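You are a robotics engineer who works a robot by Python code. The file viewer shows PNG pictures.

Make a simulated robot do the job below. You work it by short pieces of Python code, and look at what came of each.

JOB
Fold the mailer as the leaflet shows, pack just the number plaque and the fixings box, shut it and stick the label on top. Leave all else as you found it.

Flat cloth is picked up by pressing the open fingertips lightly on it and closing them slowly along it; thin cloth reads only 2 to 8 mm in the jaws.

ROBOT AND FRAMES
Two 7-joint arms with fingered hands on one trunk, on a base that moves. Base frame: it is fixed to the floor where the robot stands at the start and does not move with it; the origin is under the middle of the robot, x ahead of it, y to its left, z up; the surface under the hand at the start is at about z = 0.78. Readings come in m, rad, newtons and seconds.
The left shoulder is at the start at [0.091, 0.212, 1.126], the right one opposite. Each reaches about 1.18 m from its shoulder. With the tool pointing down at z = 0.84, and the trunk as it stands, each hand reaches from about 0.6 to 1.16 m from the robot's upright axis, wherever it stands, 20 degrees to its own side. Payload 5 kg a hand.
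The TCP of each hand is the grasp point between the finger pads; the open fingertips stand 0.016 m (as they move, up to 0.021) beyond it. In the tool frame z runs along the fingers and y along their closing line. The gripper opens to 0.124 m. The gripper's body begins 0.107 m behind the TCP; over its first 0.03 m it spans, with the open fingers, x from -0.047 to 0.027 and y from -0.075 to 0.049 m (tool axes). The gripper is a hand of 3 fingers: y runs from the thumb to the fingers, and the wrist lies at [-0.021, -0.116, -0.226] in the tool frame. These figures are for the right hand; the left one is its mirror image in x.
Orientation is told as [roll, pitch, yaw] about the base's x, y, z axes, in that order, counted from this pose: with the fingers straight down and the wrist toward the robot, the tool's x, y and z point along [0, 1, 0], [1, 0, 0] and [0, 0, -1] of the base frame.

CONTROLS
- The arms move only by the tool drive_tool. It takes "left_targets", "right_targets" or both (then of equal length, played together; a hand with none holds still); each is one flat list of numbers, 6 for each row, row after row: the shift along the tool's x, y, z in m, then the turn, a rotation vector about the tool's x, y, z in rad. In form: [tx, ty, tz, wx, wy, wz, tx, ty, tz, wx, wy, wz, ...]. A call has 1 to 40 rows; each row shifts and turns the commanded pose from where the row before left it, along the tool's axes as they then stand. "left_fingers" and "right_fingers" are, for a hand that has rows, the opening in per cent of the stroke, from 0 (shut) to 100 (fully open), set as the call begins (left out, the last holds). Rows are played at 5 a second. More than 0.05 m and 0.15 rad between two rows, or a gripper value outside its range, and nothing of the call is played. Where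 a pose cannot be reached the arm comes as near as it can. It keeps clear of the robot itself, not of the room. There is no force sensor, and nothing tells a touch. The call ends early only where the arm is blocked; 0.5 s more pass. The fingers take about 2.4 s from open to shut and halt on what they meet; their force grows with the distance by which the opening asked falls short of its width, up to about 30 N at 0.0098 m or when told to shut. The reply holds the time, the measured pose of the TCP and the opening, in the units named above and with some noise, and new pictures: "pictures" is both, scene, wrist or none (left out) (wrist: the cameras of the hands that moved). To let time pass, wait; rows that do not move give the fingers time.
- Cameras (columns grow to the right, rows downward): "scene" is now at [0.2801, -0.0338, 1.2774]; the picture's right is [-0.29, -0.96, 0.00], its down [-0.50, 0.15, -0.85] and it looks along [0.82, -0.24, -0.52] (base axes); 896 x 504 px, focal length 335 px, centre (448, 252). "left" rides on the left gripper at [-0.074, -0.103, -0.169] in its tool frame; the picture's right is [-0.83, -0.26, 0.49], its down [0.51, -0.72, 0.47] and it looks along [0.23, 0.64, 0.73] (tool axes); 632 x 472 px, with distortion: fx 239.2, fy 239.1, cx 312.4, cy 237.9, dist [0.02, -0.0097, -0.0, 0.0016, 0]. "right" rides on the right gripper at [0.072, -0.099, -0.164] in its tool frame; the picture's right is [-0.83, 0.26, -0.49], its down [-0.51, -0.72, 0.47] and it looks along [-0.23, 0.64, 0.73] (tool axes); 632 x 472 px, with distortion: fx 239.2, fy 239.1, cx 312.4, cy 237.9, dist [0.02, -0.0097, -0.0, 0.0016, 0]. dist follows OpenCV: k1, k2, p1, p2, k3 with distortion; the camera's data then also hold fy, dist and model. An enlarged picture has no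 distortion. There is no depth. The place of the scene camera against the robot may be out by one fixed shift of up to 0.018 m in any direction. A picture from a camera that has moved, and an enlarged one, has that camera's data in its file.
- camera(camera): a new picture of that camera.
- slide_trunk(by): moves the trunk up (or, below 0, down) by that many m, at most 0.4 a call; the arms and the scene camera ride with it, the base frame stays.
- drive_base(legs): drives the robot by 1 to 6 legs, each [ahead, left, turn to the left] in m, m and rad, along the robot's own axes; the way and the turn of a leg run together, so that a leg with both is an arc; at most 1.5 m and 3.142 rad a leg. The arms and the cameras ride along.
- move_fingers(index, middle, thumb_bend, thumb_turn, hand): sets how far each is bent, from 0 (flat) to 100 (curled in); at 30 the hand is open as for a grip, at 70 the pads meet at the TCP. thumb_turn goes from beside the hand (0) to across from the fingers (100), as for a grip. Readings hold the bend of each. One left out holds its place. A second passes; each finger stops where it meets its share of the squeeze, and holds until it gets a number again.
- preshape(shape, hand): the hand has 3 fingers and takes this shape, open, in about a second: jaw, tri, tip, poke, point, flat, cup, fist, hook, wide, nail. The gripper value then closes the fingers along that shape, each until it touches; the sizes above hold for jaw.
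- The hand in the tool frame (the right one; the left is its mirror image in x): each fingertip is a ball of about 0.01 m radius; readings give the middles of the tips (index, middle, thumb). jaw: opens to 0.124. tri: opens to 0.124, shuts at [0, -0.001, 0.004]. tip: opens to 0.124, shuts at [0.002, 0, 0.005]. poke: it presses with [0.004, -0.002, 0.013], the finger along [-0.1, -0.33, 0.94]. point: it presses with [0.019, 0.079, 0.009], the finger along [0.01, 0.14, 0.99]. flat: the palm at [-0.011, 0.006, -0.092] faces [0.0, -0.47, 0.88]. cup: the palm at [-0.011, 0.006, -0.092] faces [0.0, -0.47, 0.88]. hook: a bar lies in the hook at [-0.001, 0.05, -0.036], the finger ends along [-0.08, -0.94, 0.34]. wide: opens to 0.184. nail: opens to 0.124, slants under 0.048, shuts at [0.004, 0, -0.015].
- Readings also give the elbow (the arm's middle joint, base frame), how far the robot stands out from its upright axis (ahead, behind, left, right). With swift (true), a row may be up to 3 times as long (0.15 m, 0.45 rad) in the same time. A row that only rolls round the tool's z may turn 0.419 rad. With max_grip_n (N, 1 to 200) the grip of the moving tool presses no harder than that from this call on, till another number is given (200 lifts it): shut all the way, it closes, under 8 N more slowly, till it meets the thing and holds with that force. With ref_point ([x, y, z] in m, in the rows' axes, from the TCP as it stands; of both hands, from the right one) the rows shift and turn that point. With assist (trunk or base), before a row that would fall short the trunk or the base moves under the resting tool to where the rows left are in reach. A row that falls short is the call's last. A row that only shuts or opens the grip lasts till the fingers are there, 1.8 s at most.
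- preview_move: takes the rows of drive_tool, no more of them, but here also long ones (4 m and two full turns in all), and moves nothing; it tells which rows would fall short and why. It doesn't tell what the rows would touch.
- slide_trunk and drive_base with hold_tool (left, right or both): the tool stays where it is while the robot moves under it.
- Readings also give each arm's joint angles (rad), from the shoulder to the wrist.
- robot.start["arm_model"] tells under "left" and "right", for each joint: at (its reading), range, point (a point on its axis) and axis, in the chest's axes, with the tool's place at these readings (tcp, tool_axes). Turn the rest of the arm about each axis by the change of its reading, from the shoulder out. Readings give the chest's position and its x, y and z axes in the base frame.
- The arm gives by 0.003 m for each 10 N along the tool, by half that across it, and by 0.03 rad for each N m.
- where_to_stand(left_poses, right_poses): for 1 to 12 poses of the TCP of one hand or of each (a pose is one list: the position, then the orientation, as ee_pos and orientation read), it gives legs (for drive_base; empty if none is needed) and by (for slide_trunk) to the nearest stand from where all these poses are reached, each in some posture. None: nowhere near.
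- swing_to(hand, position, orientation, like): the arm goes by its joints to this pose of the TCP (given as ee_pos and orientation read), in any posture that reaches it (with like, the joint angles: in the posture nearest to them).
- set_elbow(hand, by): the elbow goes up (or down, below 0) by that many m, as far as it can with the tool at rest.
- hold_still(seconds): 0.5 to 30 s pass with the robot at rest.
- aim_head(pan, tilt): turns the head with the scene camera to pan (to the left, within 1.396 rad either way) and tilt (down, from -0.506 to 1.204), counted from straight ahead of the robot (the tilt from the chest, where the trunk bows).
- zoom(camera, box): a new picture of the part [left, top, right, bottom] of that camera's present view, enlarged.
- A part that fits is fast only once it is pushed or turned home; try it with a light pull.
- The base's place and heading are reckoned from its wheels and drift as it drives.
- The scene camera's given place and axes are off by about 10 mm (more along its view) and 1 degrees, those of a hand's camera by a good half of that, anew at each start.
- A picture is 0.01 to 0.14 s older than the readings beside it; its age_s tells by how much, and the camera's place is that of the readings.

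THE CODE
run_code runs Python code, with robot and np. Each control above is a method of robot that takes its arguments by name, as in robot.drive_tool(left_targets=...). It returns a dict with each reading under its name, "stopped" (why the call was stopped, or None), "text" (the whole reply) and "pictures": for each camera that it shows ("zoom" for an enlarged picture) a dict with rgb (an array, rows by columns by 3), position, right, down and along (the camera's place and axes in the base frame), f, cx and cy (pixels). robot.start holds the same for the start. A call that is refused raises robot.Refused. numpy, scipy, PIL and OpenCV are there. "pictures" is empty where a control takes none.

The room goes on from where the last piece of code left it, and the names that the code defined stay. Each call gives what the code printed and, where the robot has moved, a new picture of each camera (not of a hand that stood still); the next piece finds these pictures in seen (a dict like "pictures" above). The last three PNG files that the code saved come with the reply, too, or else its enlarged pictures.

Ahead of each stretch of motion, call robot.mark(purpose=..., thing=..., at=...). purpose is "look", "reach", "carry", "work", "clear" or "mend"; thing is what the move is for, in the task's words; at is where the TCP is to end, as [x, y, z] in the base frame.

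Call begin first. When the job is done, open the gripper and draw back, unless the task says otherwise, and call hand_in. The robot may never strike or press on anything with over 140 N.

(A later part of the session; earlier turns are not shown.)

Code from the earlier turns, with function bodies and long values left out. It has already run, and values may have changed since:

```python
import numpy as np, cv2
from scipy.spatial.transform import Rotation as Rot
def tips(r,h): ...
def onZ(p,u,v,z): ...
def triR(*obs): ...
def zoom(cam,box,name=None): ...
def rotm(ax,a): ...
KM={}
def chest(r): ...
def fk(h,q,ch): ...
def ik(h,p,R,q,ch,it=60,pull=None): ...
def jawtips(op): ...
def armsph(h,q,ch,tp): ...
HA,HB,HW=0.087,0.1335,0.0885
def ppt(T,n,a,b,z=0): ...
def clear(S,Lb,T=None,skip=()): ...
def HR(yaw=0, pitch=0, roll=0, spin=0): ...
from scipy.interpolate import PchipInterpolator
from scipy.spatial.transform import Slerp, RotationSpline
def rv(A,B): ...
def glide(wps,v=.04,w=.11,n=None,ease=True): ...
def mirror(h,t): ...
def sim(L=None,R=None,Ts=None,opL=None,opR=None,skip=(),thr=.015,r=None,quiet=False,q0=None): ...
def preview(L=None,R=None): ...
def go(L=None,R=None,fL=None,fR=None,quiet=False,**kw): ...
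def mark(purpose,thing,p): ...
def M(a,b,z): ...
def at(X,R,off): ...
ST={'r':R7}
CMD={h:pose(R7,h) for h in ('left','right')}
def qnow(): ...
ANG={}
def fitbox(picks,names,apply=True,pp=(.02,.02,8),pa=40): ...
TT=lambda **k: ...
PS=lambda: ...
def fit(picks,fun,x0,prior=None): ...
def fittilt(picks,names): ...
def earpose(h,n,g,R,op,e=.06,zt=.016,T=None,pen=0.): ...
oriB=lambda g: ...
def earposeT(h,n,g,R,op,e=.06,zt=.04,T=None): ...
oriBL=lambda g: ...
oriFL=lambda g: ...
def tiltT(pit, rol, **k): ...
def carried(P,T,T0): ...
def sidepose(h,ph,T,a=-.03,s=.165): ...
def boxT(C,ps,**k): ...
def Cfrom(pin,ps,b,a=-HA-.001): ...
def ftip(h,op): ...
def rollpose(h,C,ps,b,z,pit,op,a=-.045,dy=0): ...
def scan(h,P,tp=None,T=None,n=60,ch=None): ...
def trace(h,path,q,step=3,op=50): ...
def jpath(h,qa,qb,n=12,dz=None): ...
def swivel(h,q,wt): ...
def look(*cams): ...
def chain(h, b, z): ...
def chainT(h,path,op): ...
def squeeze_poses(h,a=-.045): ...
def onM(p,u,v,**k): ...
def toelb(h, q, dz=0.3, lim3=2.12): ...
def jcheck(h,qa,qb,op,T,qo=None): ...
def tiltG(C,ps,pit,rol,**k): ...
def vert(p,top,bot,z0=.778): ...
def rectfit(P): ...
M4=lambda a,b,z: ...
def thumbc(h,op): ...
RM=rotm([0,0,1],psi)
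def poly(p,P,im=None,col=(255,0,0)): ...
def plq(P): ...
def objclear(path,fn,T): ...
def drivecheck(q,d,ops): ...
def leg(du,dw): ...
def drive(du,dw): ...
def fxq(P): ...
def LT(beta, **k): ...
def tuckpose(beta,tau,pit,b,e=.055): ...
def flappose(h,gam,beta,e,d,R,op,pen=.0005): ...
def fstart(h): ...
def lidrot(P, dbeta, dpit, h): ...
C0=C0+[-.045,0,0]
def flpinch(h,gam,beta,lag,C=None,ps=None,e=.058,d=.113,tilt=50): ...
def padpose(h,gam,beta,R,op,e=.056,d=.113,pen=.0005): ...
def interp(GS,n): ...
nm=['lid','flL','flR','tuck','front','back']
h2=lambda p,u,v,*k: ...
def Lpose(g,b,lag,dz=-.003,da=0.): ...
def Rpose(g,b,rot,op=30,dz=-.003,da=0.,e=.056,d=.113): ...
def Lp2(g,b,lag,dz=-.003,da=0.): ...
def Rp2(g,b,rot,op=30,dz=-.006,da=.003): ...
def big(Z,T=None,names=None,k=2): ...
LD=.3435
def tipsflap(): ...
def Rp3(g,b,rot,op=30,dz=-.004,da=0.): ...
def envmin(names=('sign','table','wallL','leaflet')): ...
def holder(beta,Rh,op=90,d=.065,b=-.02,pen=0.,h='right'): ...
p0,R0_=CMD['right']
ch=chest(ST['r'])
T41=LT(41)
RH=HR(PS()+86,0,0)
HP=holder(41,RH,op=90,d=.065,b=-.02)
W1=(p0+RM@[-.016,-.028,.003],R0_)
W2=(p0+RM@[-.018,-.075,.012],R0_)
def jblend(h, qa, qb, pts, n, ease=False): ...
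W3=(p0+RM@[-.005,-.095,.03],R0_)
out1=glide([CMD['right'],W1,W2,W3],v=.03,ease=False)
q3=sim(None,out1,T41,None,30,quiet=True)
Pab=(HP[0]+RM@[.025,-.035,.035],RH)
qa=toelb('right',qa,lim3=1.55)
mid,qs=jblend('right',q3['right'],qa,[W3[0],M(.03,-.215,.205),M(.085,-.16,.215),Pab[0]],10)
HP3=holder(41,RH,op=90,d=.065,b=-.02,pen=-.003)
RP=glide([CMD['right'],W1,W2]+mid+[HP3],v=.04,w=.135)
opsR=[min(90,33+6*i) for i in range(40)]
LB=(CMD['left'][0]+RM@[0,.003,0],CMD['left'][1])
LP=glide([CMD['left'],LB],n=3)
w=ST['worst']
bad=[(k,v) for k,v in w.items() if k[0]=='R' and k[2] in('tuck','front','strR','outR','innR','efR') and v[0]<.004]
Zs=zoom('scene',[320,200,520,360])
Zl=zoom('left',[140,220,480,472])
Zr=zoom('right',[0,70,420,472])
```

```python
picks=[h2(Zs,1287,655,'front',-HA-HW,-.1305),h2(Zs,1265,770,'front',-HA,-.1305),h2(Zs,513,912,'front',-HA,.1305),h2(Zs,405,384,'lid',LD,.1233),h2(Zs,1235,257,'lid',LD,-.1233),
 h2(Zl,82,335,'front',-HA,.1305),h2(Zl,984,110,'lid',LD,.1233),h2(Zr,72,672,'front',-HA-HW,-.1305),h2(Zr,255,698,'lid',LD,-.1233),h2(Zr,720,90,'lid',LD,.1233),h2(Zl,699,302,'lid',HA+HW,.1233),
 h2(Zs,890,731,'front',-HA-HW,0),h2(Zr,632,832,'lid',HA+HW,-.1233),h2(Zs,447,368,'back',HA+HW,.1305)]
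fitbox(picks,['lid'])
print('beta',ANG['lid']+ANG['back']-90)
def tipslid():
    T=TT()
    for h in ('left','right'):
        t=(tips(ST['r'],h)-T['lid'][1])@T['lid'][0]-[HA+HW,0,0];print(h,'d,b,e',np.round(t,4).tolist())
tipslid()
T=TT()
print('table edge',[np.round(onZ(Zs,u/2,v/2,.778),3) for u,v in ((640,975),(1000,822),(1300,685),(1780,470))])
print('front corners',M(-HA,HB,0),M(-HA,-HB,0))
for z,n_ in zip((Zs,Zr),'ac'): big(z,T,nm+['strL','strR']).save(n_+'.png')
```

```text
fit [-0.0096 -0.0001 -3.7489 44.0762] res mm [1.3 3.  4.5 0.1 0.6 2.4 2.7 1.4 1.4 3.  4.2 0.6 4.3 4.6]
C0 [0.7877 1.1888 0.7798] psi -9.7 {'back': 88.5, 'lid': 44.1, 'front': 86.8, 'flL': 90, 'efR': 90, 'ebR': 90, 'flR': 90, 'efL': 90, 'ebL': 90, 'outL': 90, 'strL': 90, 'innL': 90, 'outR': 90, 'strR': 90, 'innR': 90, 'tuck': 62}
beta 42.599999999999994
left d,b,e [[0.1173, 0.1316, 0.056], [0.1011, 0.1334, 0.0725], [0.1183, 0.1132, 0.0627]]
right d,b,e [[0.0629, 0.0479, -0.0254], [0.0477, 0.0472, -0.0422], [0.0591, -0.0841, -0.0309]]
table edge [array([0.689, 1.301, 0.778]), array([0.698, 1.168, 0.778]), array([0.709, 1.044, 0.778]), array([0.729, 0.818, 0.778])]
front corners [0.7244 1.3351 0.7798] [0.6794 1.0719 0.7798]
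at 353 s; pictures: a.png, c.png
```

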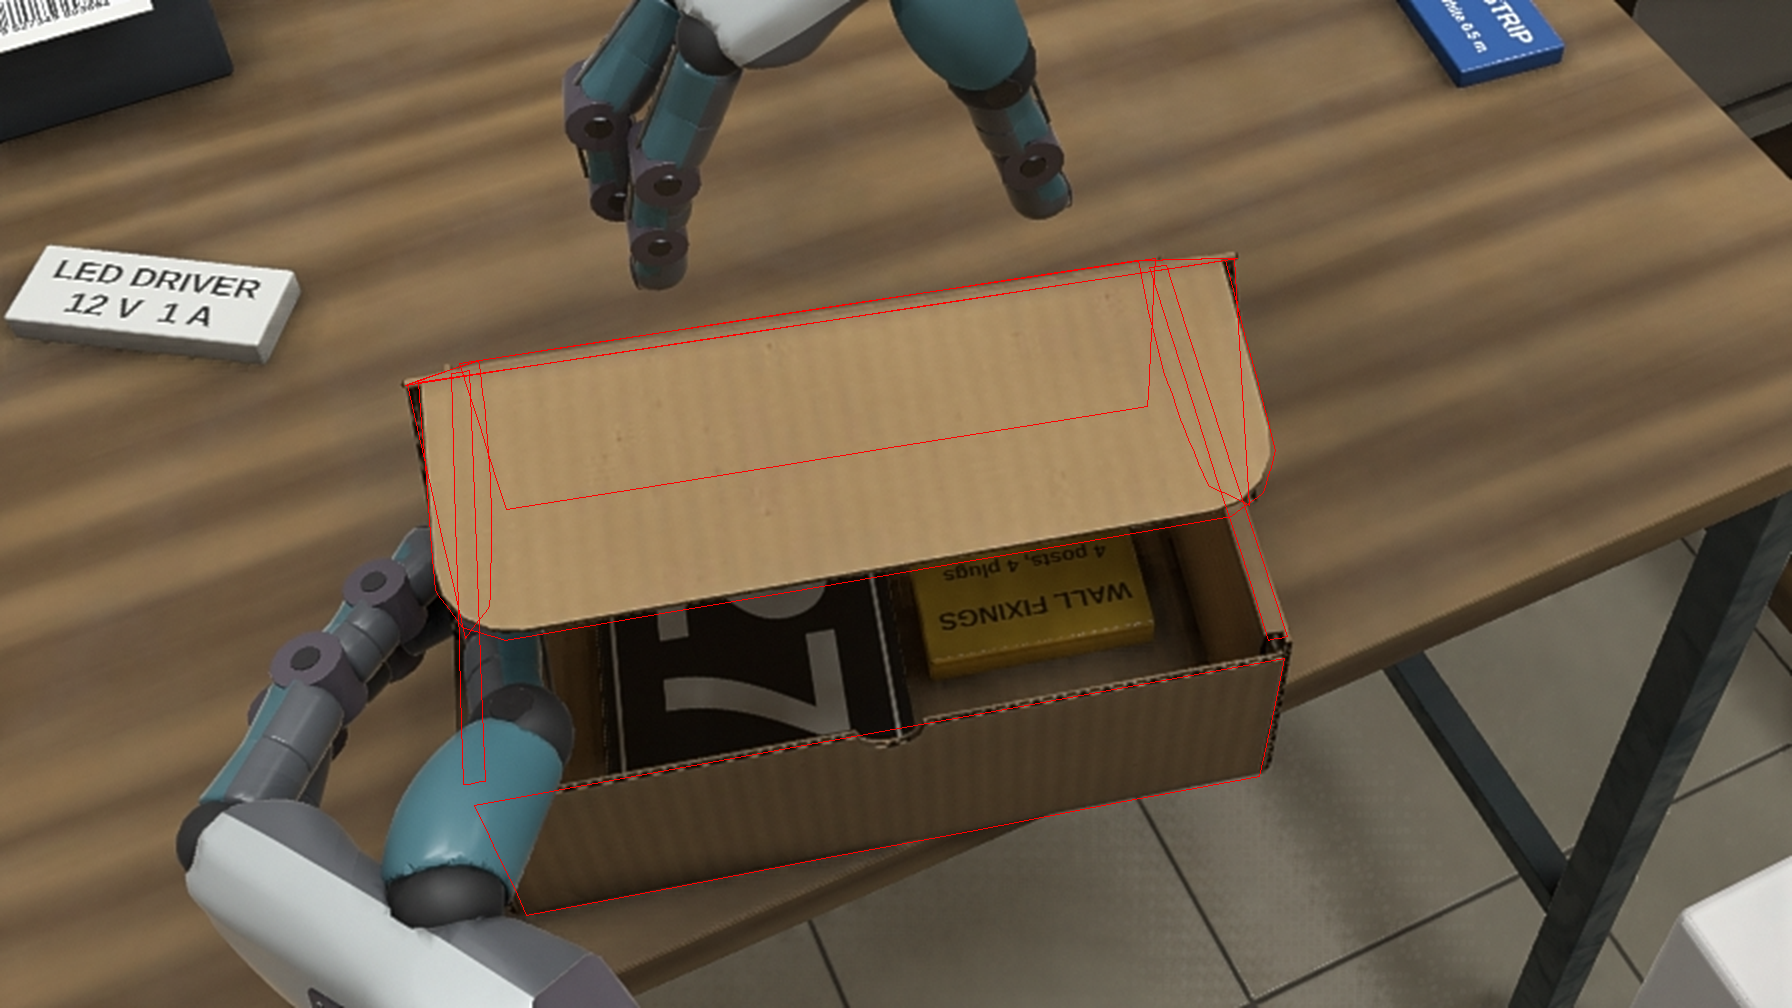

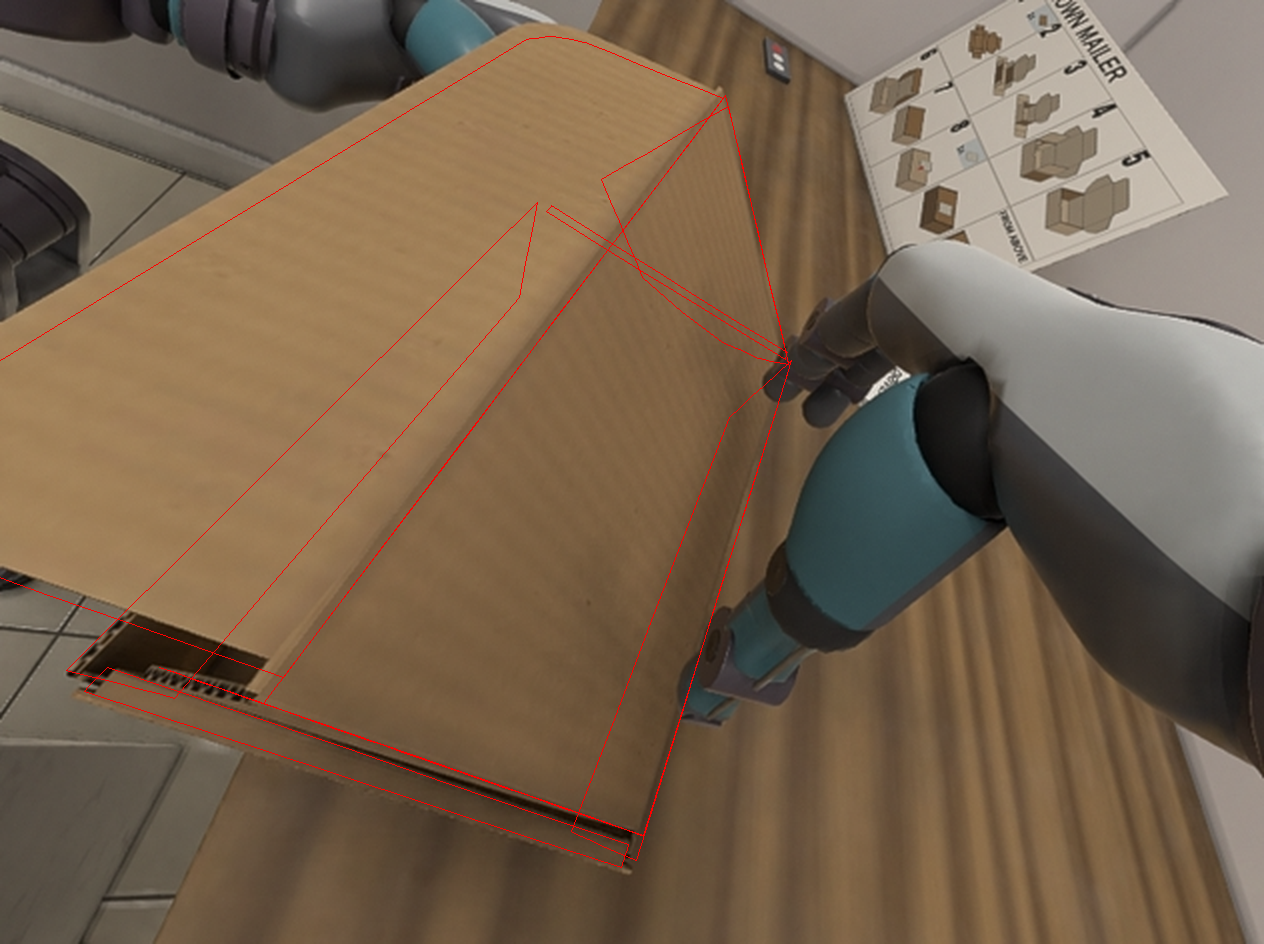

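```python
ANG['tuck']=61
def thumbtuck(beta,tau,Rh,op,b,e=.05,pen=0.,C=None,ps=None):
    T=boxT(C0 if C is None else C,PS() if ps is None else ps,lid=beta+90-ANG['back'],tuck=tau)
    X=ppt(T,'tuck',LD+e,b,-.0015-.01+pen);return at(X,Rh,thumbc('left',op)),T
RH=HR(PS()+86,0,0)
HP=holder(42.6,RH,op=90,d=.068,b=0.0,pen=.001)
RA=glide([CMD['right'],HP],n=3)
print(RM.T@(HP[0]-CMD['right'][0]))
for yaw in (0,-15,-30):
    P,T=thumbtuck(48,61,HR(PS()+yaw,30,0),46,.025);print(yaw,np.round(P[0],3));scan('left',P)
```

```text
[-0.0172  0.0142 -0.0014]
0 [0.737 1.223 1.   ]
-15 [0.735 1.215 1.   ]
-30 [0.73  1.208 1.   ]
at 353 s; pictures: none, as the robot has not moved
```

```python
print([l for l in ST['r']['text'].split('\n') if l.startswith(('trunk','chest','robot'))])
def HB_(el,az=0,sp=0):
    # left hand: fingers point away from me, el below level; jaw along b, fingers on the left
    z=np.array([np.cos(np.radians(el)),0,-np.sin(np.radians(el))]);y=np.array([0,1.,0]);R=np.stack([np.cross(y,z),y,z],1)
    return rotm([0,0,1],np.radians(az))@R@rotm([0,0,1],np.radians(sp))
def tuckpush(beta,tau,Rh,op,b,e=.05,pen=0.,C=None,ps=None,h='left'):
    T=boxT(C0 if C is None else C,PS() if ps is None else ps,lid=beta+90-ANG['back'],tuck=tau)
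    Q=(mirror(h,jawtips(op))+[0,0,.003])@Rh.T;N=-T['tuck'][0][:,2];i=(Q@N).argmin();mid=(Q[0]+Q[2])/2
    X=ppt(T,'tuck',LD+e,b,-.0015)-mid;X=X+N*(.01-pen-((Q[i]-mid)@N));ST['gap']=np.round((Q-Q[i])@N,4);return (X,Rh),T
for el in (10,25,40):
  for sp in (0,):
    for (be,ta,da) in ((44,61,0),(50,105,.04),(67,104,.04)):
        P,T=tuckpush(be,ta,HB_(el,PS(),sp),60,.02,C=C0+RM@[da,0,0]);print('el',el,be,ta,np.round(P[0],3),ST['gap']);scan('left',P,n=25)
```

```text
['trunk travel left (down, up): [-0.518, 0.045]', 'robot x, y, heading: [1.0408, 0.85, -0.902]', 'chest position: [1.0533, 0.8313, 1.3392]', 'chest axes: [[0.5924, -0.7537, -0.2846], [0.7862, 0.618, -0.0001], [0.1759, -0.2237, 0.9586]]']
el 10 44 61 [0.701 1.224 1.003] [0.0224 0.     0.0153]
   [ 0.34  0.06 -0.98  2.06 -1.4  -1.7   2.58] elb [0.29 1.52 0.86] lim 0.30 clr 0.065 (np.str_('wrist'), 'sign')
   [ 0.3   0.03 -0.94  2.06  1.71  1.65 -0.56] elb [0.28 1.52 0.85] lim 0.35 clr 0.065 (np.str_('wrist'), 'sign')
el 10 50 105 [0.748 1.216 0.936] [0.0068 0.     0.0061]
   [ 0.32  0.03 -0.88  1.88 -1.38 -1.57  2.73] elb [0.29 1.51 0.86] lim 0.27 clr 0.038 (np.str_('wrist'), 'sign')
   [ 0.28 -0.01 -0.84  1.88  1.72  1.52 -0.42] elb [0.27 1.5  0.86] lim 0.39 clr 0.038 (np.str_('wrist'), 'sign')
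el 10 67 104 [0.739 1.218 0.883] [0.0001 0.     0.0017]
   [ 0.27  0.02 -0.86  1.79  1.72  1.52 -0.3 ] elb [0.26 1.51 0.85] lim 0.42 clr 0.042 (np.str_('wrist'), 'sign')
el 25 44 61 [0.702 1.224 1.002] [0.0191 0.     0.0135]
   [ 0.25 -0.1  -0.85  2.12 -1.34 -1.67  2.27] elb [0.25 1.46 0.86] lim 0.30 clr 0.103 (np.str_('wrist'), 'sign')
el 25 50 105 [0.752 1.216 0.935] [0.0005 0.     0.002 ]
   [ 0.23 -0.15 -0.72  1.95 -1.32 -1.5   2.39] elb [0.24 1.44 0.86] lim 0.25 clr 0.047 (np.str_('wrist'), 'sign')
   [ 0.19 -0.18 -0.69  1.95  1.79  1.45 -0.77] elb [0.22 1.43 0.87] lim 0.22 clr 0.047 (np.str_('wrist'), 'sign')
el 25 67 104 [0.738 1.218 0.886] [0.     0.0063 0.0038]
   [ 0.15 -0.16 -0.69  1.89 -1.37 -1.42  2.49] elb [0.2  1.44 0.87] lim 0.25 clr 0.035 (np.str_('wrist'), 'sign')
   [ 0.16 -0.14 -0.7   1.89  1.78  1.44 -0.65] elb [0.21 1.45 0.86] lim 0.26 clr 0.035 (np.str_('wrist'), 'sign')
el 40 44 61 [0.703 1.224 1.001] [0.0145 0.     0.0108]
el 40 50 105 [0.751 1.216 0.938] [0.     0.0059 0.0036]
   [ 0.35 -0.14 -0.74  1.98  2.01  1.77 -0.99] elb [0.29 1.43 0.87] lim 0.24 clr 0.085 (np.str_('wrist'), 'sign')
el 40 67 104 [0.737 1.218 0.888] [0.     0.0122 0.0057]
   [ 0.24 -0.16 -0.7   1.94 -1.18 -1.65  2.21] elb [0.24 1.43 0.86] lim 0.24 clr 0.048 (np.str_('wrist'), 'sign')
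at 353 s; pictures: none, as the robot has not moved
```

```python
def ikq2(h,P,q,q2=.3):
    pull=lambda q,P_,A:np.array([0,(q2-q[1])*1.0,0,0,0,0,0])
    return ik(h,*P,q,ch,it=60,pull=pull)
def tpush(beta,tau,Rh,op,b,e=.05,pen=0.,C=None,ps=None,h='left'):
    T=boxT(C0 if C is None else C,PS() if ps is None else ps,lid=beta+90-ANG['back'],tuck=tau)
    X=ppt(T,'tuck',LD+e,b,-.0015-.01+pen);return at(X,Rh,thumbc(h,op)),T
ch=chest(ST['r']);qL=qnow()['left'];res=[];lim=KM['left']['lim']
print(np.round(HB_(45,0,90),2),np.round(HB_(45,0,-90),2),np.round(HR(0,45),2))
import itertools,time
t0=time.time()
for az,el,sp,b in itertools.product((-15,0,15),(15,30,45,60),(30,60,90),(-.03,.01)):
    Rh=HB_(el,PS()+az,sp);q=np.array([.3,.3,-.7,2.05,-.6,-1.2,1.6]);mm=9;cl=9;qs=[]
    for (be,ta,da) in ((57,61,0),(57,104,.04),(68,103,.04)):
        P,T=tpush(be,ta,Rh,46,b,C=C0+RM@[da,0,0]);q,e=ikq2('left',P,q)
        m=np.minimum(q-lim[:,0],lim[:,1]-q).min() if e<2e-3 else -1;mm=min(mm,m);qs.append(q)
        S_,Lb=armsph('left',q,ch,jawtips(46));c=clear(S_,Lb);cl=min(cl,min(v for k,v in c.items() if k[1] in('sign','wallL')))
    res.append((round(mm,2),round(cl,3),az,el,sp,b,np.round(qs[0],2).tolist(),np.round(qs[2],2).tolist()))
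res.sort(key=lambda x:-x[0])
for x in res[:25]: print(x)
print(time.time()-t0)
```

```text
[[-0.    0.71  0.71]
 [ 1.    0.    0.  ]
 [-0.    0.71 -0.71]] [[-0.   -0.71  0.71]
 [-1.    0.    0.  ]
 [-0.   -0.71 -0.71]] [[ 0.    0.71  0.71]
 [ 1.    0.    0.  ]
 [ 0.    0.71 -0.71]]
(np.float64(0.51), 0.034, 0, 15, 60, -0.03, [0.38, 0.27, -1.11, 2.01, -1.64, -1.41, 1.91], [0.53, 0.29, -1.19, 1.81, -1.54, -1.5, 2.07])
(np.float64(0.48), 0.053, 15, 15, 90, 0.01, [0.36, 0.3, -1.09, 2.03, -1.71, -1.32, 1.43], [0.46, 0.3, -1.11, 1.83, -1.66, -1.37, 1.59])
(np.float64(0.45), 0.074, 0, 15, 60, 0.01, [0.26, 0.29, -0.98, 2.06, -1.68, -1.28, 1.95], [0.37, 0.3, -1.0, 1.86, -1.63, -1.32, 2.1])
(np.float64(0.45), 0.056, 0, 15, 90, -0.03, [0.29, 0.32, -1.01, 2.06, -1.71, -1.01, 1.54], [0.37, 0.3, -1.0, 1.86, -1.74, -1.03, 1.72])
(np.float64(0.45), 0.016, 15, 15, 90, -0.03, [0.48, 0.26, -1.22, 1.97, -1.66, -1.45, 1.39], [0.64, 0.28, -1.32, 1.77, -1.55, -1.55, 1.56])
(np.float64(0.43), 0.085, -15, 15, 30, -0.03, [0.29, 0.28, -1.01, 2.09, -1.43, -1.33, 2.3], [0.41, 0.3, -1.05, 1.89, -1.37, -1.35, 2.47])
(np.float64(0.43), 0.019, 15, 30, 90, -0.03, [0.55, 0.26, -1.23, 2.08, -1.34, -1.55, 1.23], [0.68, 0.29, -1.3, 1.9, -1.24, -1.58, 1.43])
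(np.float64(0.42), 0.083, -15, 15, 60, -0.03, [0.2, 0.3, -0.9, 2.09, -1.66, -0.96, 2.03], [0.31, 0.3, -0.91, 1.88, -1.68, -0.99, 2.2])
(np.float64(0.4), 0.095, 0, 15, 90, 0.01, [0.17, 0.32, -0.86, 2.11, -1.77, -0.87, 1.6], [0.25, 0.3, -0.84, 1.91, -1.83, -0.89, 1.78])
(np.float64(0.39), 0.107, -15, 15, 90, -0.03, [0.15, 0.32, -0.78, 2.12, -1.82, -0.57, 1.77], [0.23, 0.3, -0.77, 1.91, -1.97, -0.6, 2.02])
(np.float64(0.39), 0.04, 0, 30, 60, -0.03, [0.45, 0.27, -1.14, 2.12, -1.32, -1.51, 1.66], [0.56, 0.3, -1.18, 1.93, -1.24, -1.52, 1.84])
(np.float64(0.38), 0.125, -15, 15, 30, 0.01, [0.18, 0.29, -0.87, 2.14, -1.45, -1.2, 2.31], [0.29, 0.3, -0.89, 1.94, -1.42, -1.2, 2.46])
(np.float64(0.38), 0.123, -15, 15, 60, 0.01, [0.1, 0.3, -0.76, 2.13, -1.7, -0.84, 2.08], [0.21, 0.3, -0.77, 1.92, -1.74, -0.87, 2.25])
(np.float64(0.37), 0.054, 15, 30, 90, 0.01, [0.42, 0.29, -1.09, 2.14, -1.37, -1.41, 1.23], [0.49, 0.3, -1.09, 1.95, -1.33, -1.38, 1.39])
(np.float64(0.36), 0.147, -15, 15, 90, 0.01, [0.06, 0.32, -0.65, 2.15, -1.92, -0.47, 1.89], [0.16, 0.3, -0.65, 1.94, -2.09, -0.52, 2.15])
(np.float64(0.34), 0.078, 0, 30, 60, 0.01, [0.33, 0.29, -1.0, 2.18, -1.34, -1.37, 1.65], [0.4, 0.3, -0.99, 1.98, -1.31, -1.34, 1.81])
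(np.float64(0.33), 0.097, -15, 30, 30, -0.03, [0.39, 0.28, -1.05, 2.18, -1.14, -1.5, 2.0], [0.47, 0.3, -1.05, 1.99, -1.08, -1.45, 2.17])
(np.float64(0.33), 0.055, 0, 30, 90, -0.03, [0.35, 0.31, -1.02, 2.18, -1.29, -1.09, 1.22], [0.4, 0.3, -0.98, 1.99, -1.32, -1.02, 1.39])
(np.float64(0.31), 0.081, -15, 30, 60, -0.03, [0.27, 0.3, -0.92, 2.2, -1.24, -1.05, 1.62], [0.34, 0.3, -0.9, 2.01, -1.26, -1.0, 1.79])
(np.float64(0.29), 0.082, 0, 15, 30, 0.01, [0.37, 0.26, -1.08, 2.05, -1.48, -1.65, 2.28], [0.52, 0.29, -1.16, 1.85, -1.34, -1.71, 2.46])
(np.float64(0.29), 0.071, 0, 45, 60, -0.03, [0.59, 0.26, -1.16, 2.19, -0.99, -1.71, 1.49], [0.67, 0.3, -1.19, 2.01, -0.91, -1.65, 1.68])
(np.float64(0.29), 0.037, 15, 45, 90, -0.03, [0.66, 0.25, -1.23, 2.16, -1.0, -1.71, 1.15], [0.75, 0.29, -1.28, 1.98, -0.9, -1.66, 1.35])
(np.float64(0.29), 0.067, 15, 45, 90, 0.01, [0.53, 0.29, -1.09, 2.22, -1.03, -1.58, 1.09], [0.56, 0.3, -1.07, 2.04, -0.99, -1.48, 1.24])
(np.float64(0.28), 0.132, -15, 30, 30, 0.01, [0.27, 0.29, -0.91, 2.24, -1.14, -1.37, 1.97], [0.34, 0.3, -0.89, 2.04, -1.11, -1.29, 2.11])
(np.float64(0.28), 0.107, -15, 30, 90, -0.03, [0.19, 0.31, -0.79, 2.23, -1.1, -0.63, 1.11], [0.26, 0.3, -0.76, 2.03, -1.24, -0.55, 1.34])
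3.254262685775757
at 353 s; pictures: none, as the robot has not moved
```

```python
BT0=42.6;BT1=57
RH=HR(PS()+86,0,0);DH=.08;BH=-.005
HP=holder(BT0,RH,op=90,d=DH,b=BH,pen=.001)
RA=glide([CMD['right'],HP],n=3)
RT=HB_(28,PS()+2,80);BP=-.015
K0,T57=tpush(BT1,61,RT,46,BP,e=.058,pen=-.012)
pL,RL=CMD['left'];sl=Slerp([0,1],Rot.from_matrix([RL,RT]));sm=lambda t:sl(t).as_matrix()
print(np.degrees(np.linalg.norm(rv(RL,RT))),RM.T@(pL-C0),RM.T@(K0[0]-C0))
WL=[CMD['left'],(pL+RM@[-.03,.003,.001],sm(.03)),(pL+RM@[-.068,-.005,.003],sm(.2)),(M(-.15,.075,.15),sm(.55)),(M(-.16,.025,.195),sm(.85)),(M(-.125,-.003,.222),sm(.97)),K0]
LP=[CMD['left']]*1+glide(WL,v=.03,w=.12)
n=len(LP);bs=np.interp(np.arange(n),[0,5,6,n-6,n-5,n],[BT0,BT0,BT0+.5,BT1-.5,BT1,BT1])
RP=[holder(b,RH,op=90,d=DH,b=BH,pen=.001) for b in bs];Ts=[LT(b) for b in bs]
opsL=[min(46,6*(i+1)) for i in range(n)]
q=sim(None,RA,LT(BT0),None,90,quiet=True)
q=sim(LP,RP,Ts,opsL,90,thr=.02,q0=q);envmin();trace('left',LP,qnow()['left'],2);preview(LP,None);print(n)
```

```text
90.28694646414483 [-0.0363  0.125   0.13  ] [-0.1013 -0.0078  0.2103]
left rows 18 ik err 0.0001 limit margin 0.10 max step 0.20 q [-0.04 -0.01 -0.69  2.18 -1.61 -0.71  1.35] elbow [0.12 1.52 0.87]
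right rows 18 ik err 0.0001 limit margin 0.52 max step 0.01 q [ 1.59  0.76 -1.59  1.73 -1.41  0.86  2.48] elbow [0.5  0.76 1.23]
L/tip/flL -1@0; R/tip/lid -1@0; L/thumb/flL 1@0; L/tip/tuck 3@9; L/fing/flL 4@0; R/fing/lid 6@0; R/thumb/lid 7@0; L/fing/strL 10@0; L/tip/strL 10@0; L/fing/outL 11@0; L/tip/outL 11@0; L/tip/innL 13@0; L/fing/tuck 13@9; L/fing/innL 14@0; L/fing/efL 14@0; L/tip/efL 15@1; L/thumb/tuck 20@17
('L', np.str_('cam'), 'sign') 81 @ 17; ('L', np.str_('fing'), 'table') 99 @ 0; ('L', np.str_('elbow'), 'wallL') 257 @ 0; ('R', np.str_('fing'), 'leaflet') 384 @ 0; 
0 [ 0.11  0.19 -0.6   2.05 -1.19 -1.08  2.9 ] elb [0.21 1.61 0.86] e 0.000 clr 0.198 wrist sign
2 [-0.08 -0.03 -0.41  2.09 -1.32 -0.79  2.78] elb [0.11 1.52 0.88] e 0.000 clr 0.207 wrist sign
4 [-0.16 -0.02 -0.43  2.13 -1.47 -0.77  2.68] elb [0.07 1.54 0.89] e 0.000 clr 0.215 wrist sign
6 [-0.19  0.02 -0.48  2.15 -1.59 -0.78  2.56] elb [0.06 1.56 0.89] e 0.000 clr 0.211 cam sign
8 [-0.22  0.04 -0.53  2.17 -1.7  -0.79  2.4 ] elb [0.05 1.57 0.9 ] e 0.000 clr 0.182 cam sign
10 [-0.23  0.04 -0.57  2.19 -1.77 -0.77  2.19] elb [0.04 1.57 0.9 ] e 0.000 clr 0.155 cam sign
12 [-0.24  0.02 -0.61  2.22 -1.81 -0.72  1.94] elb [0.04 1.55 0.9 ] e 0.000 clr 0.132 cam sign
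14 [-0.18 -0.01 -0.67  2.25 -1.74 -0.69  1.59] elb [0.06 1.53 0.89] e 0.000 clr 0.109 cam sign
16 [-0.05 -0.01 -0.69  2.2  -1.61 -0.71  1.36] elb [0.12 1.52 0.87] e 0.000 clr 0.085 cam sign
17 [-0.04 -0.01 -0.69  2.18 -1.61 -0.71  1.35] elb [0.12 1.52 0.87] e 0.000 clr 0.081 cam sign
preview: every row is in reach
18
at 353 s; pictures: scene
```

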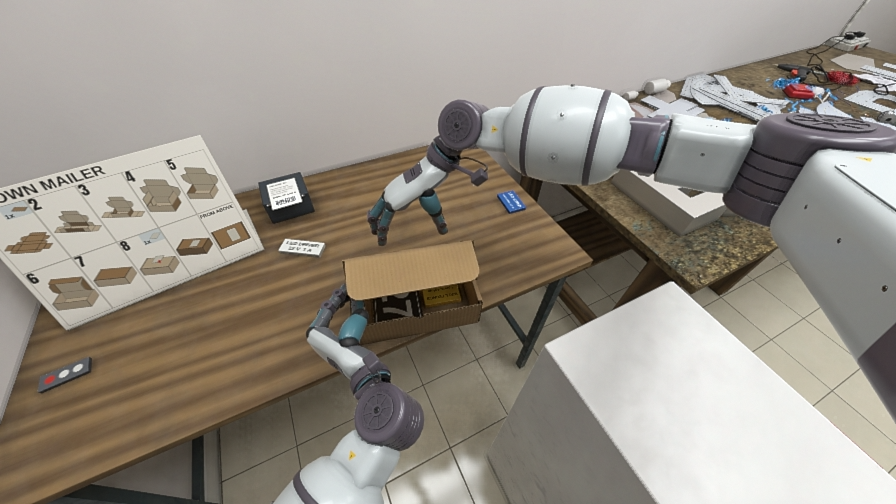

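```python
WL=[CMD['left'],(pL+RM@[-.03,.003,.001],sm(.03)),(pL+RM@[-.072,-.005,.003],sm(.2)),(M(-.163,.075,.15),sm(.55)),(M(-.168,.025,.198),sm(.85)),(M(-.128,-.003,.224),sm(.97)),K0]
LP=[CMD['left']]*1+glide(WL,v=.03,w=.12)
n=len(LP);bs=np.interp(np.arange(n),[0,5,6,n-6,n-5,n],[BT0,BT0,BT0+.5,BT1-.5,BT1,BT1])
RP=[holder(b,RH,op=90,d=DH,b=BH,pen=.001) for b in bs];Ts=[LT(b) for b in bs]
opsL=[min(46,6*(i+1)) for i in range(n)]
q=sim(None,RA,LT(BT0),None,90,quiet=True)
q=sim(LP,RP,Ts,opsL,90,thr=.016,q0=q);safe();envmin();preview(LP,None)
assert ST['worst'][('L','tip','tuck')][0]>.008
mark('reach','lid of the mailer',HP[0])
r=go(None,RA);tipslid()
mark('reach','tuck flap of the lid',K0[0])
r=go(LP,RP,46,None)
```

```text
left rows 18 ik err 0.0001 limit margin 0.10 max step 0.21 q [-0.04 -0.01 -0.69  2.18 -1.61 -0.71  1.35] elbow [0.12 1.52 0.87]
right rows 18 ik err 0.0001 limit margin 0.52 max step 0.01 q [ 1.59  0.76 -1.59  1.73 -1.41  0.86  2.48] elbow [0.5  0.76 1.23]
L/tip/flL -1@0; R/tip/lid -1@0; L/thumb/flL 1@0; L/fing/flL 4@0; R/fing/lid 6@0; R/thumb/lid 7@0; L/fing/strL 10@0; L/tip/strL 10@0; L/fing/outL 11@0; L/tip/outL 11@0; L/tip/tuck 12@17; L/tip/innL 13@0; L/fing/innL 14@0; L/fing/efL 14@0; L/tip/efL 15@1
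('L', np.str_('cam'), 'sign') 81 @ 17; ('L', np.str_('fing'), 'table') 99 @ 0; ('L', np.str_('elbow'), 'wallL') 257 @ 0; ('R', np.str_('fing'), 'leaflet') 384 @ 0; 
preview: every row is in reach
left pos [0.7727 1.321  0.9107] err mm [-0.3  2.8  0.9] rot [ 0.1 -0.2  0.2] w 0.0016 bend [71.0, 71.0, 68.0, 100.0] elbow [0.25 1.65 0.87] q [ 0.19  0.3  -0.71  2.05 -1.14 -1.21  2.97]
   tips tool [[-6.9, 4.5, 4.9], [14.4, 7.2, 2.0], [0.8, -14.3, 3.2]]
right pos [0.833  1.1752 0.9425] err mm [-0.4 -0.7  1.3] rot [ 0.2 -0.1  0.1] w 0.1127 bend [34.0, 34.0, 33.0, 98.0] elbow [0.5  0.76 1.24] q [ 1.61  0.74 -1.57  1.7  -1.38  0.89  2.46]
   tips tool [[7.7, 65.0, 4.8], [-14.9, 64.4, 4.5], [0.2, -67.0, 4.2]]
left d,b,e [[0.1165, 0.132, 0.0557], [0.1039, 0.1317, 0.0733], [0.1182, 0.1131, 0.0634]]
right d,b,e [[0.0816, 0.0596, -0.0135], [0.0667, 0.0574, -0.0303], [0.0837, -0.0726, -0.0128]]
left pos [0.6861 1.1995 0.9919] err mm [-0.4  1.3  1.8] rot [ 0.  -0.1  0.1] w 0.0561 bend [52.0, 52.0, 54.0, 100.0] elbow [0.28 1.63 0.87] q [ 0.28  0.28 -1.    2.19 -1.42 -1.17  1.38]
   tips tool [[-7.7, 37.6, 4.7], [16.3, 38.1, 5.3], [-0.8, -40.1, 2.3]]
right pos [0.819  1.1754 0.9299] err mm [ 0.2 -2.9  2.1] rot [0.2 0.  0.1] w 0.1118 bend [34.0, 34.0, 34.0, 97.0] elbow [0.49 0.76 1.24] q [ 1.59  0.76 -1.58  1.73 -1.41  0.86  2.48]
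   tips tool [[9.5, 64.8, 4.7], [-14.9, 64.4, 4.5], [0.2, -67.0, 4.2]]
at 360 s; pictures: scene, right, left
```

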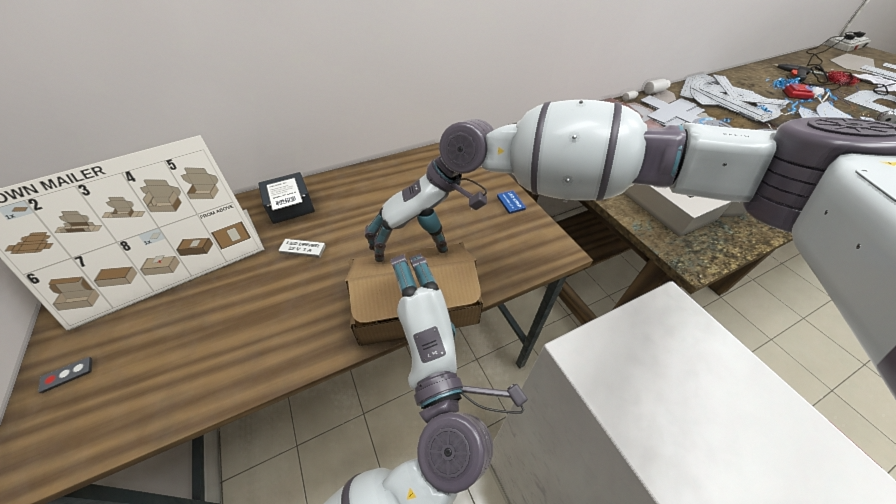

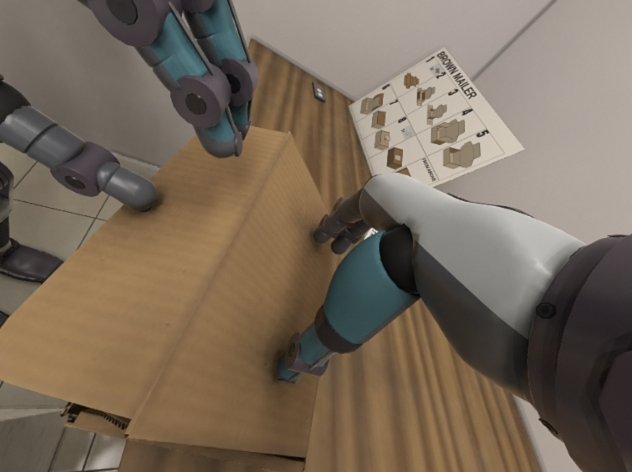

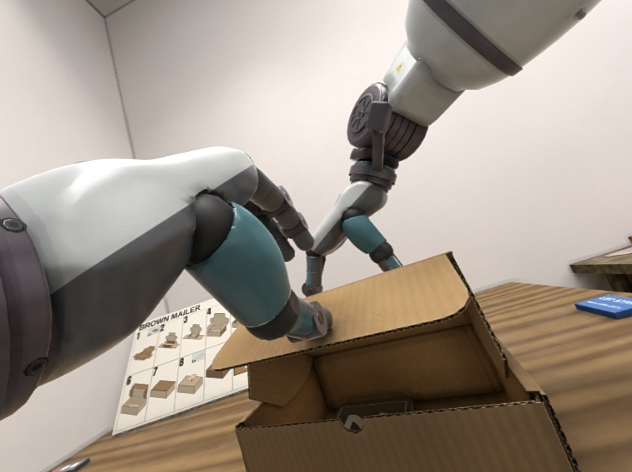

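```python
Zs=zoom('scene',[320,220,510,360]);Zl=zoom('left',[200,230,580,472]);Zr=zoom('right',[0,110,400,472])
for z,n_ in zip((Zs,Zl,Zr),'abc'): big(z).save(n_+'.png')
```

```text
at 360 s; pictures: a.png, b.png, c.png
```

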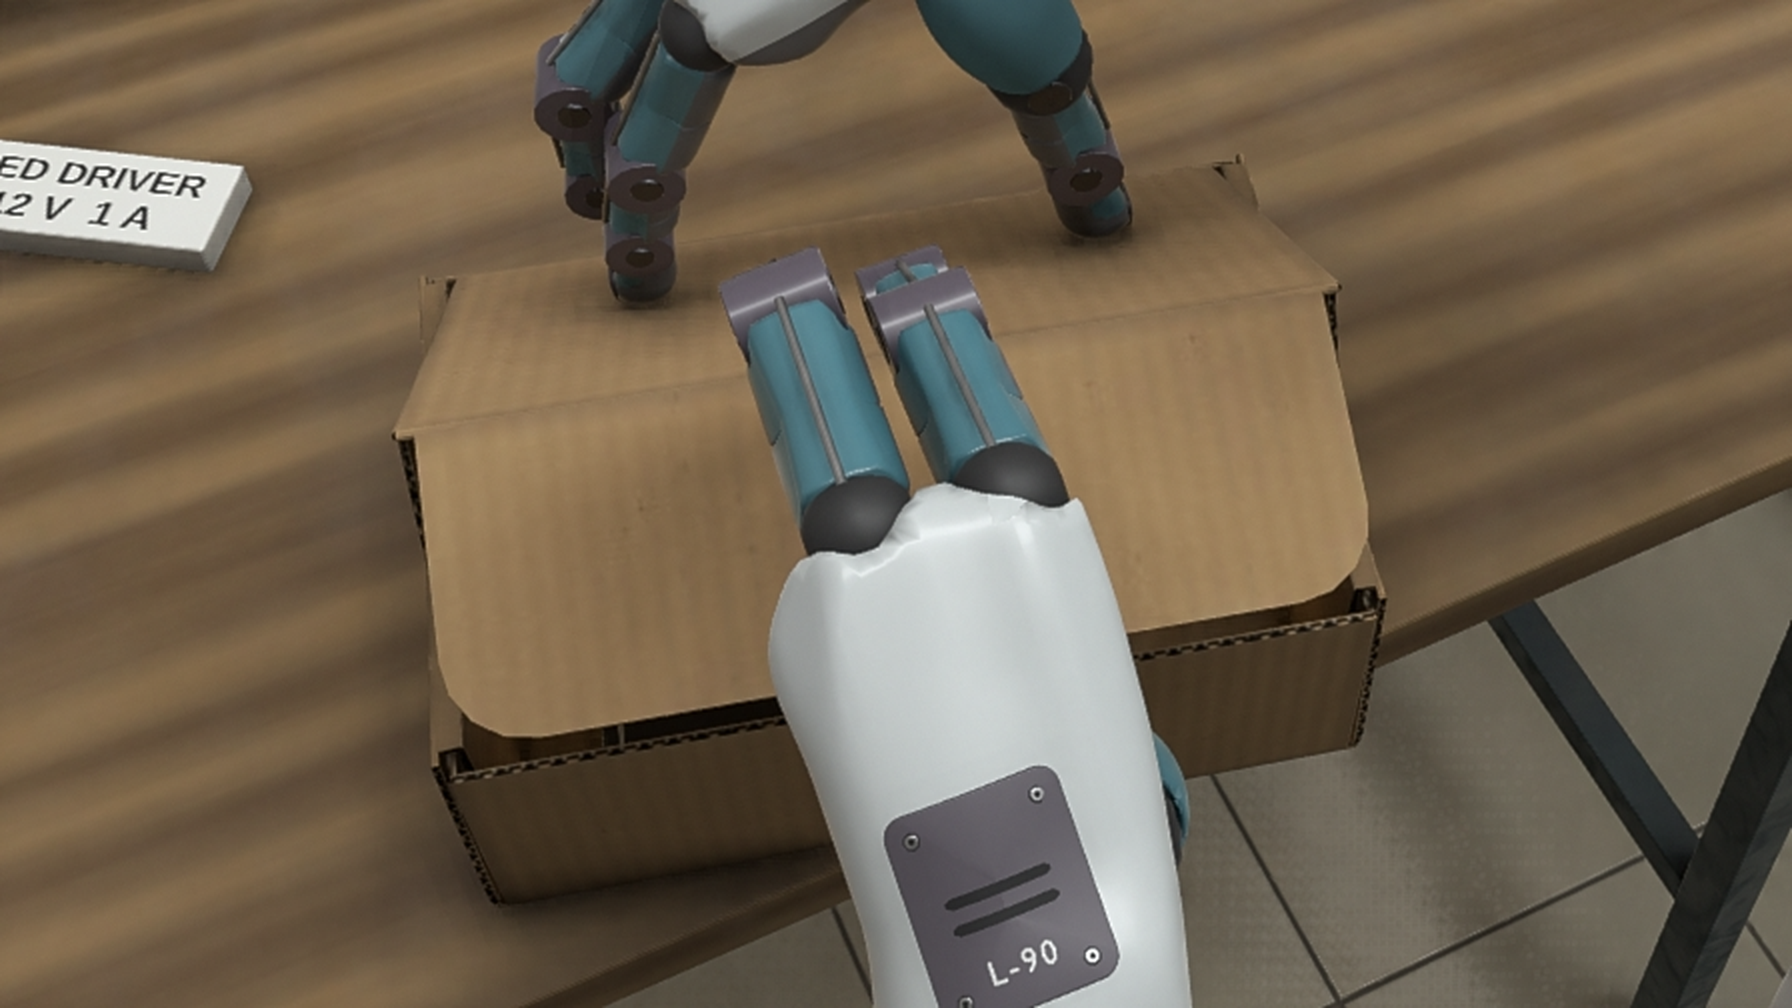

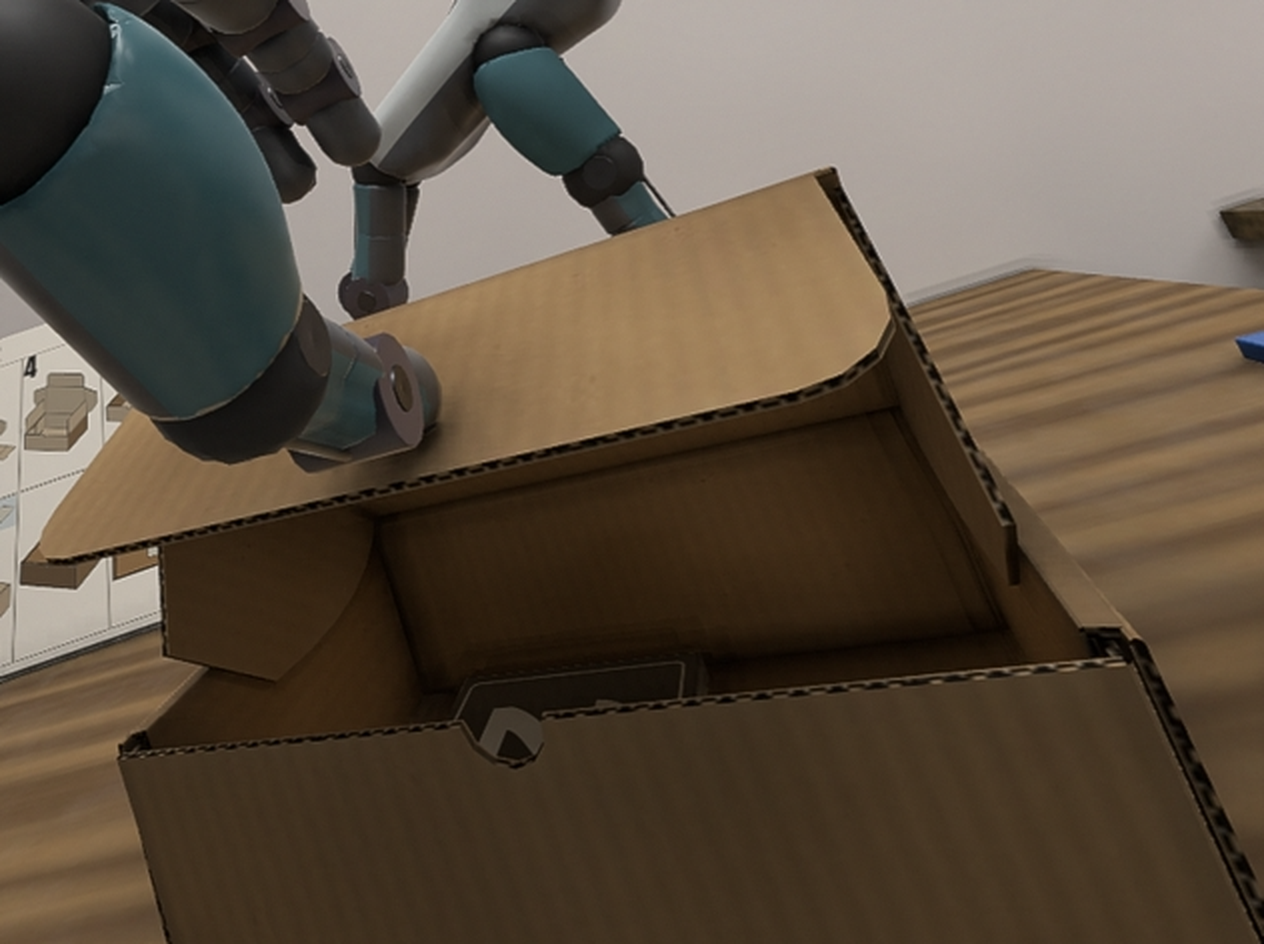

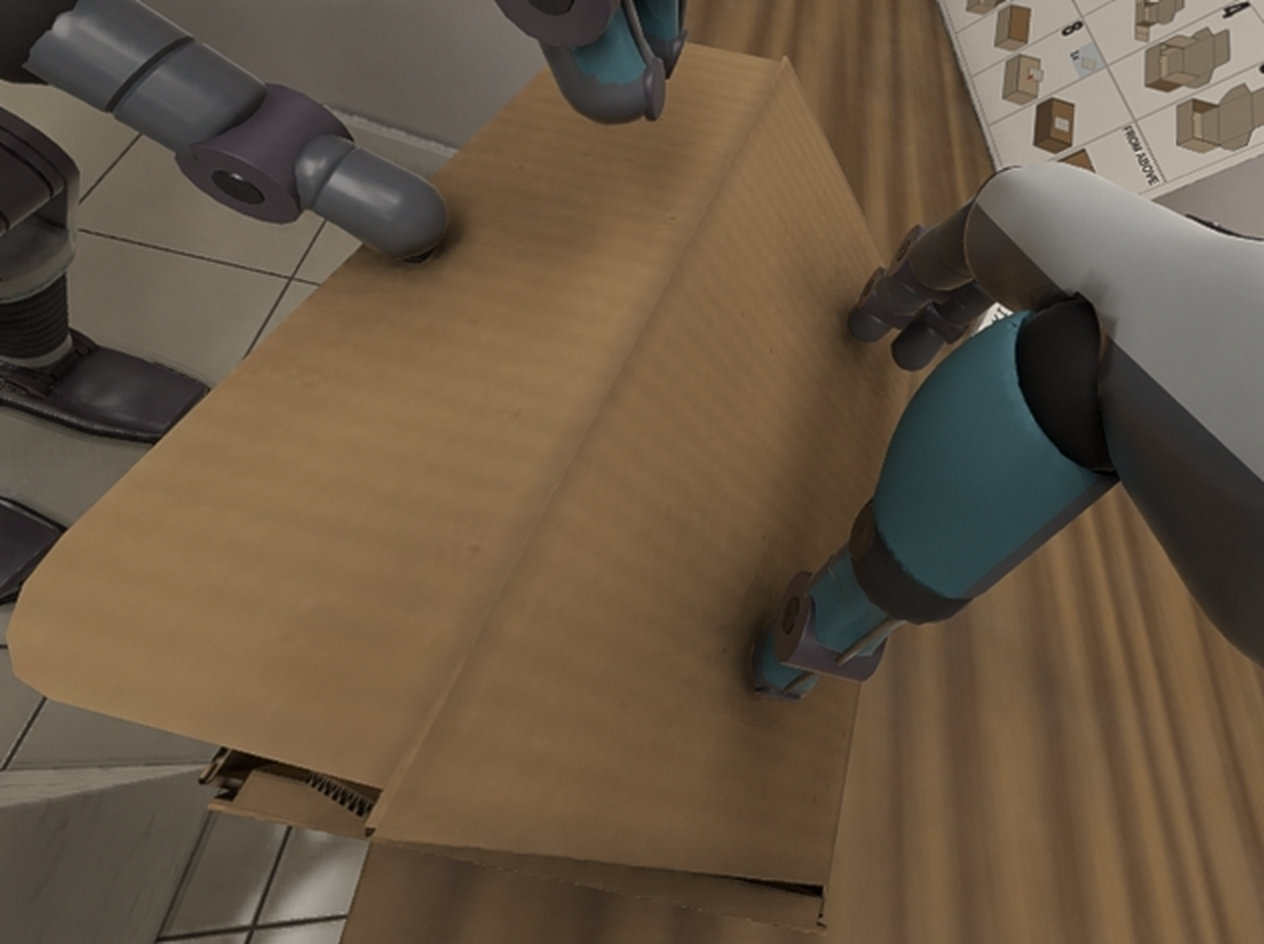

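```python
ANG.update(lid=55)
picks=[h2(Zs,1381,612,'front',-HA-HW,-.1305),h2(Zs,1354,746,'front',-HA,-.1305),h2(Zs,499,903,'front',-HA,.1305),h2(Zs,446,780,'front',-HA-HW,.1305),h2(Zs,396,435,'lid',LD,.1233),h2(Zs,1337,288,'lid',LD,-.1233),
 h2(Zs,455,282,'lid',HA+HW,.1233),h2(Zs,1217,168,'lid',HA+HW,-.1233),
 h2(Zl,122,757,'front',-HA-HW,.1305),h2(Zl,1133,661,'front',-HA-HW,-.1305),h2(Zl,832,171,'lid',LD,-.1233),h2(Zr,203,781,'front',-HA-HW,-.1305),h2(Zr,369,833,'lid',LD,-.1233),h2(Zr,785,60,'lid',LD,.1233),h2(Zr,823,886,'lid',HA+HW,-.1233),
 h2(Zs,515,736,'tuck',.4245,.102),h2(Zs,1310,601,'tuck',.4245,-.102),h2(Zl,798,394,'tuck',.4245,-.098)]
fitbox(picks,['lid','tuck','front'])
print('beta',ANG['lid']+ANG['back']-90);tipslid()
T=TT();t=(tips(ST['r'],'left')+CMD['left'][1][:,2]*.003-T['tuck'][1])@T['tuck'][0]-[LD,0,0];print('thumb on tuck e,b,n',np.round(t[2],4))
t=(tips(ST['r'],'right')+CMD['right'][1][:,2]*.003-T['lid'][1])@T['lid'][0]-[HA+HW,0,0];print(np.round(t,4))
print('front top (scene/left tri)',(triR((Zs,1381/2,612/2),(Zl,1133/2,661/2),(Zr,203/2,781/2))[0]-C0)@RM,(triR((Zs,446/2,780/2),(Zl,122/2,757/2))[0]-C0)@RM)
print('lid corner',(triR((Zs,1337/2,288/2),(Zl,832/2,171/2),(Zr,369/2,833/2))[0]-C0)@RM,(triR((Zs,396/2,435/2),(Zr,785/2,60/2))[0]-C0)@RM,(ppt(T,'lid',LD,0)-C0)@RM)
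for z,n_ in zip((Zl,Zr),'bc'): big(z,T,nm+['strL','strR']).save(n_+'.png')
```

```text
fit [-0.0052  0.0009 -0.4919 55.149  57.9876 89.5353] res mm [2.  4.7 4.1 1.3 1.1 0.7 1.9 1.5 1.3 1.3 2.7 1.4 1.3 3.  1.1 1.4 3.8 2.7]
C0 [0.7825 1.1897 0.7798] psi -10.2 {'back': 88.5, 'lid': 55.1, 'front': 89.5, 'flL': 90, 'efR': 90, 'ebR': 90, 'flR': 90, 'efL': 90, 'ebL': 90, 'outL': 90, 'strL': 90, 'innL': 90, 'outR': 90, 'strR': 90, 'innR': 90, 'tuck': 58.0}
beta 53.599999999999994
left d,b,e [[0.224, -0.0076, -0.0278], [0.2236, 0.0161, -0.0237], [0.2148, -0.0159, 0.0492]]
right d,b,e [[0.079, 0.0576, -0.0123], [0.0595, 0.0557, -0.0269], [0.0787, -0.0745, -0.0136]]
thumb on tuck e,b,n [ 0.0646 -0.0157 -0.0113]
[[ 0.0772  0.0576 -0.0098]
 [ 0.0577  0.0557 -0.0244]
 [ 0.0769 -0.0745 -0.0112]]
front top (scene/left tri) [-0.088  -0.1313  0.0899] [-0.0885  0.1301  0.0894]
lid corner [-0.0469 -0.1224  0.1897] [-0.0479  0.1217  0.1883] [-0.0459  0.      0.1882]
at 360 s; pictures: b.png, c.png
```

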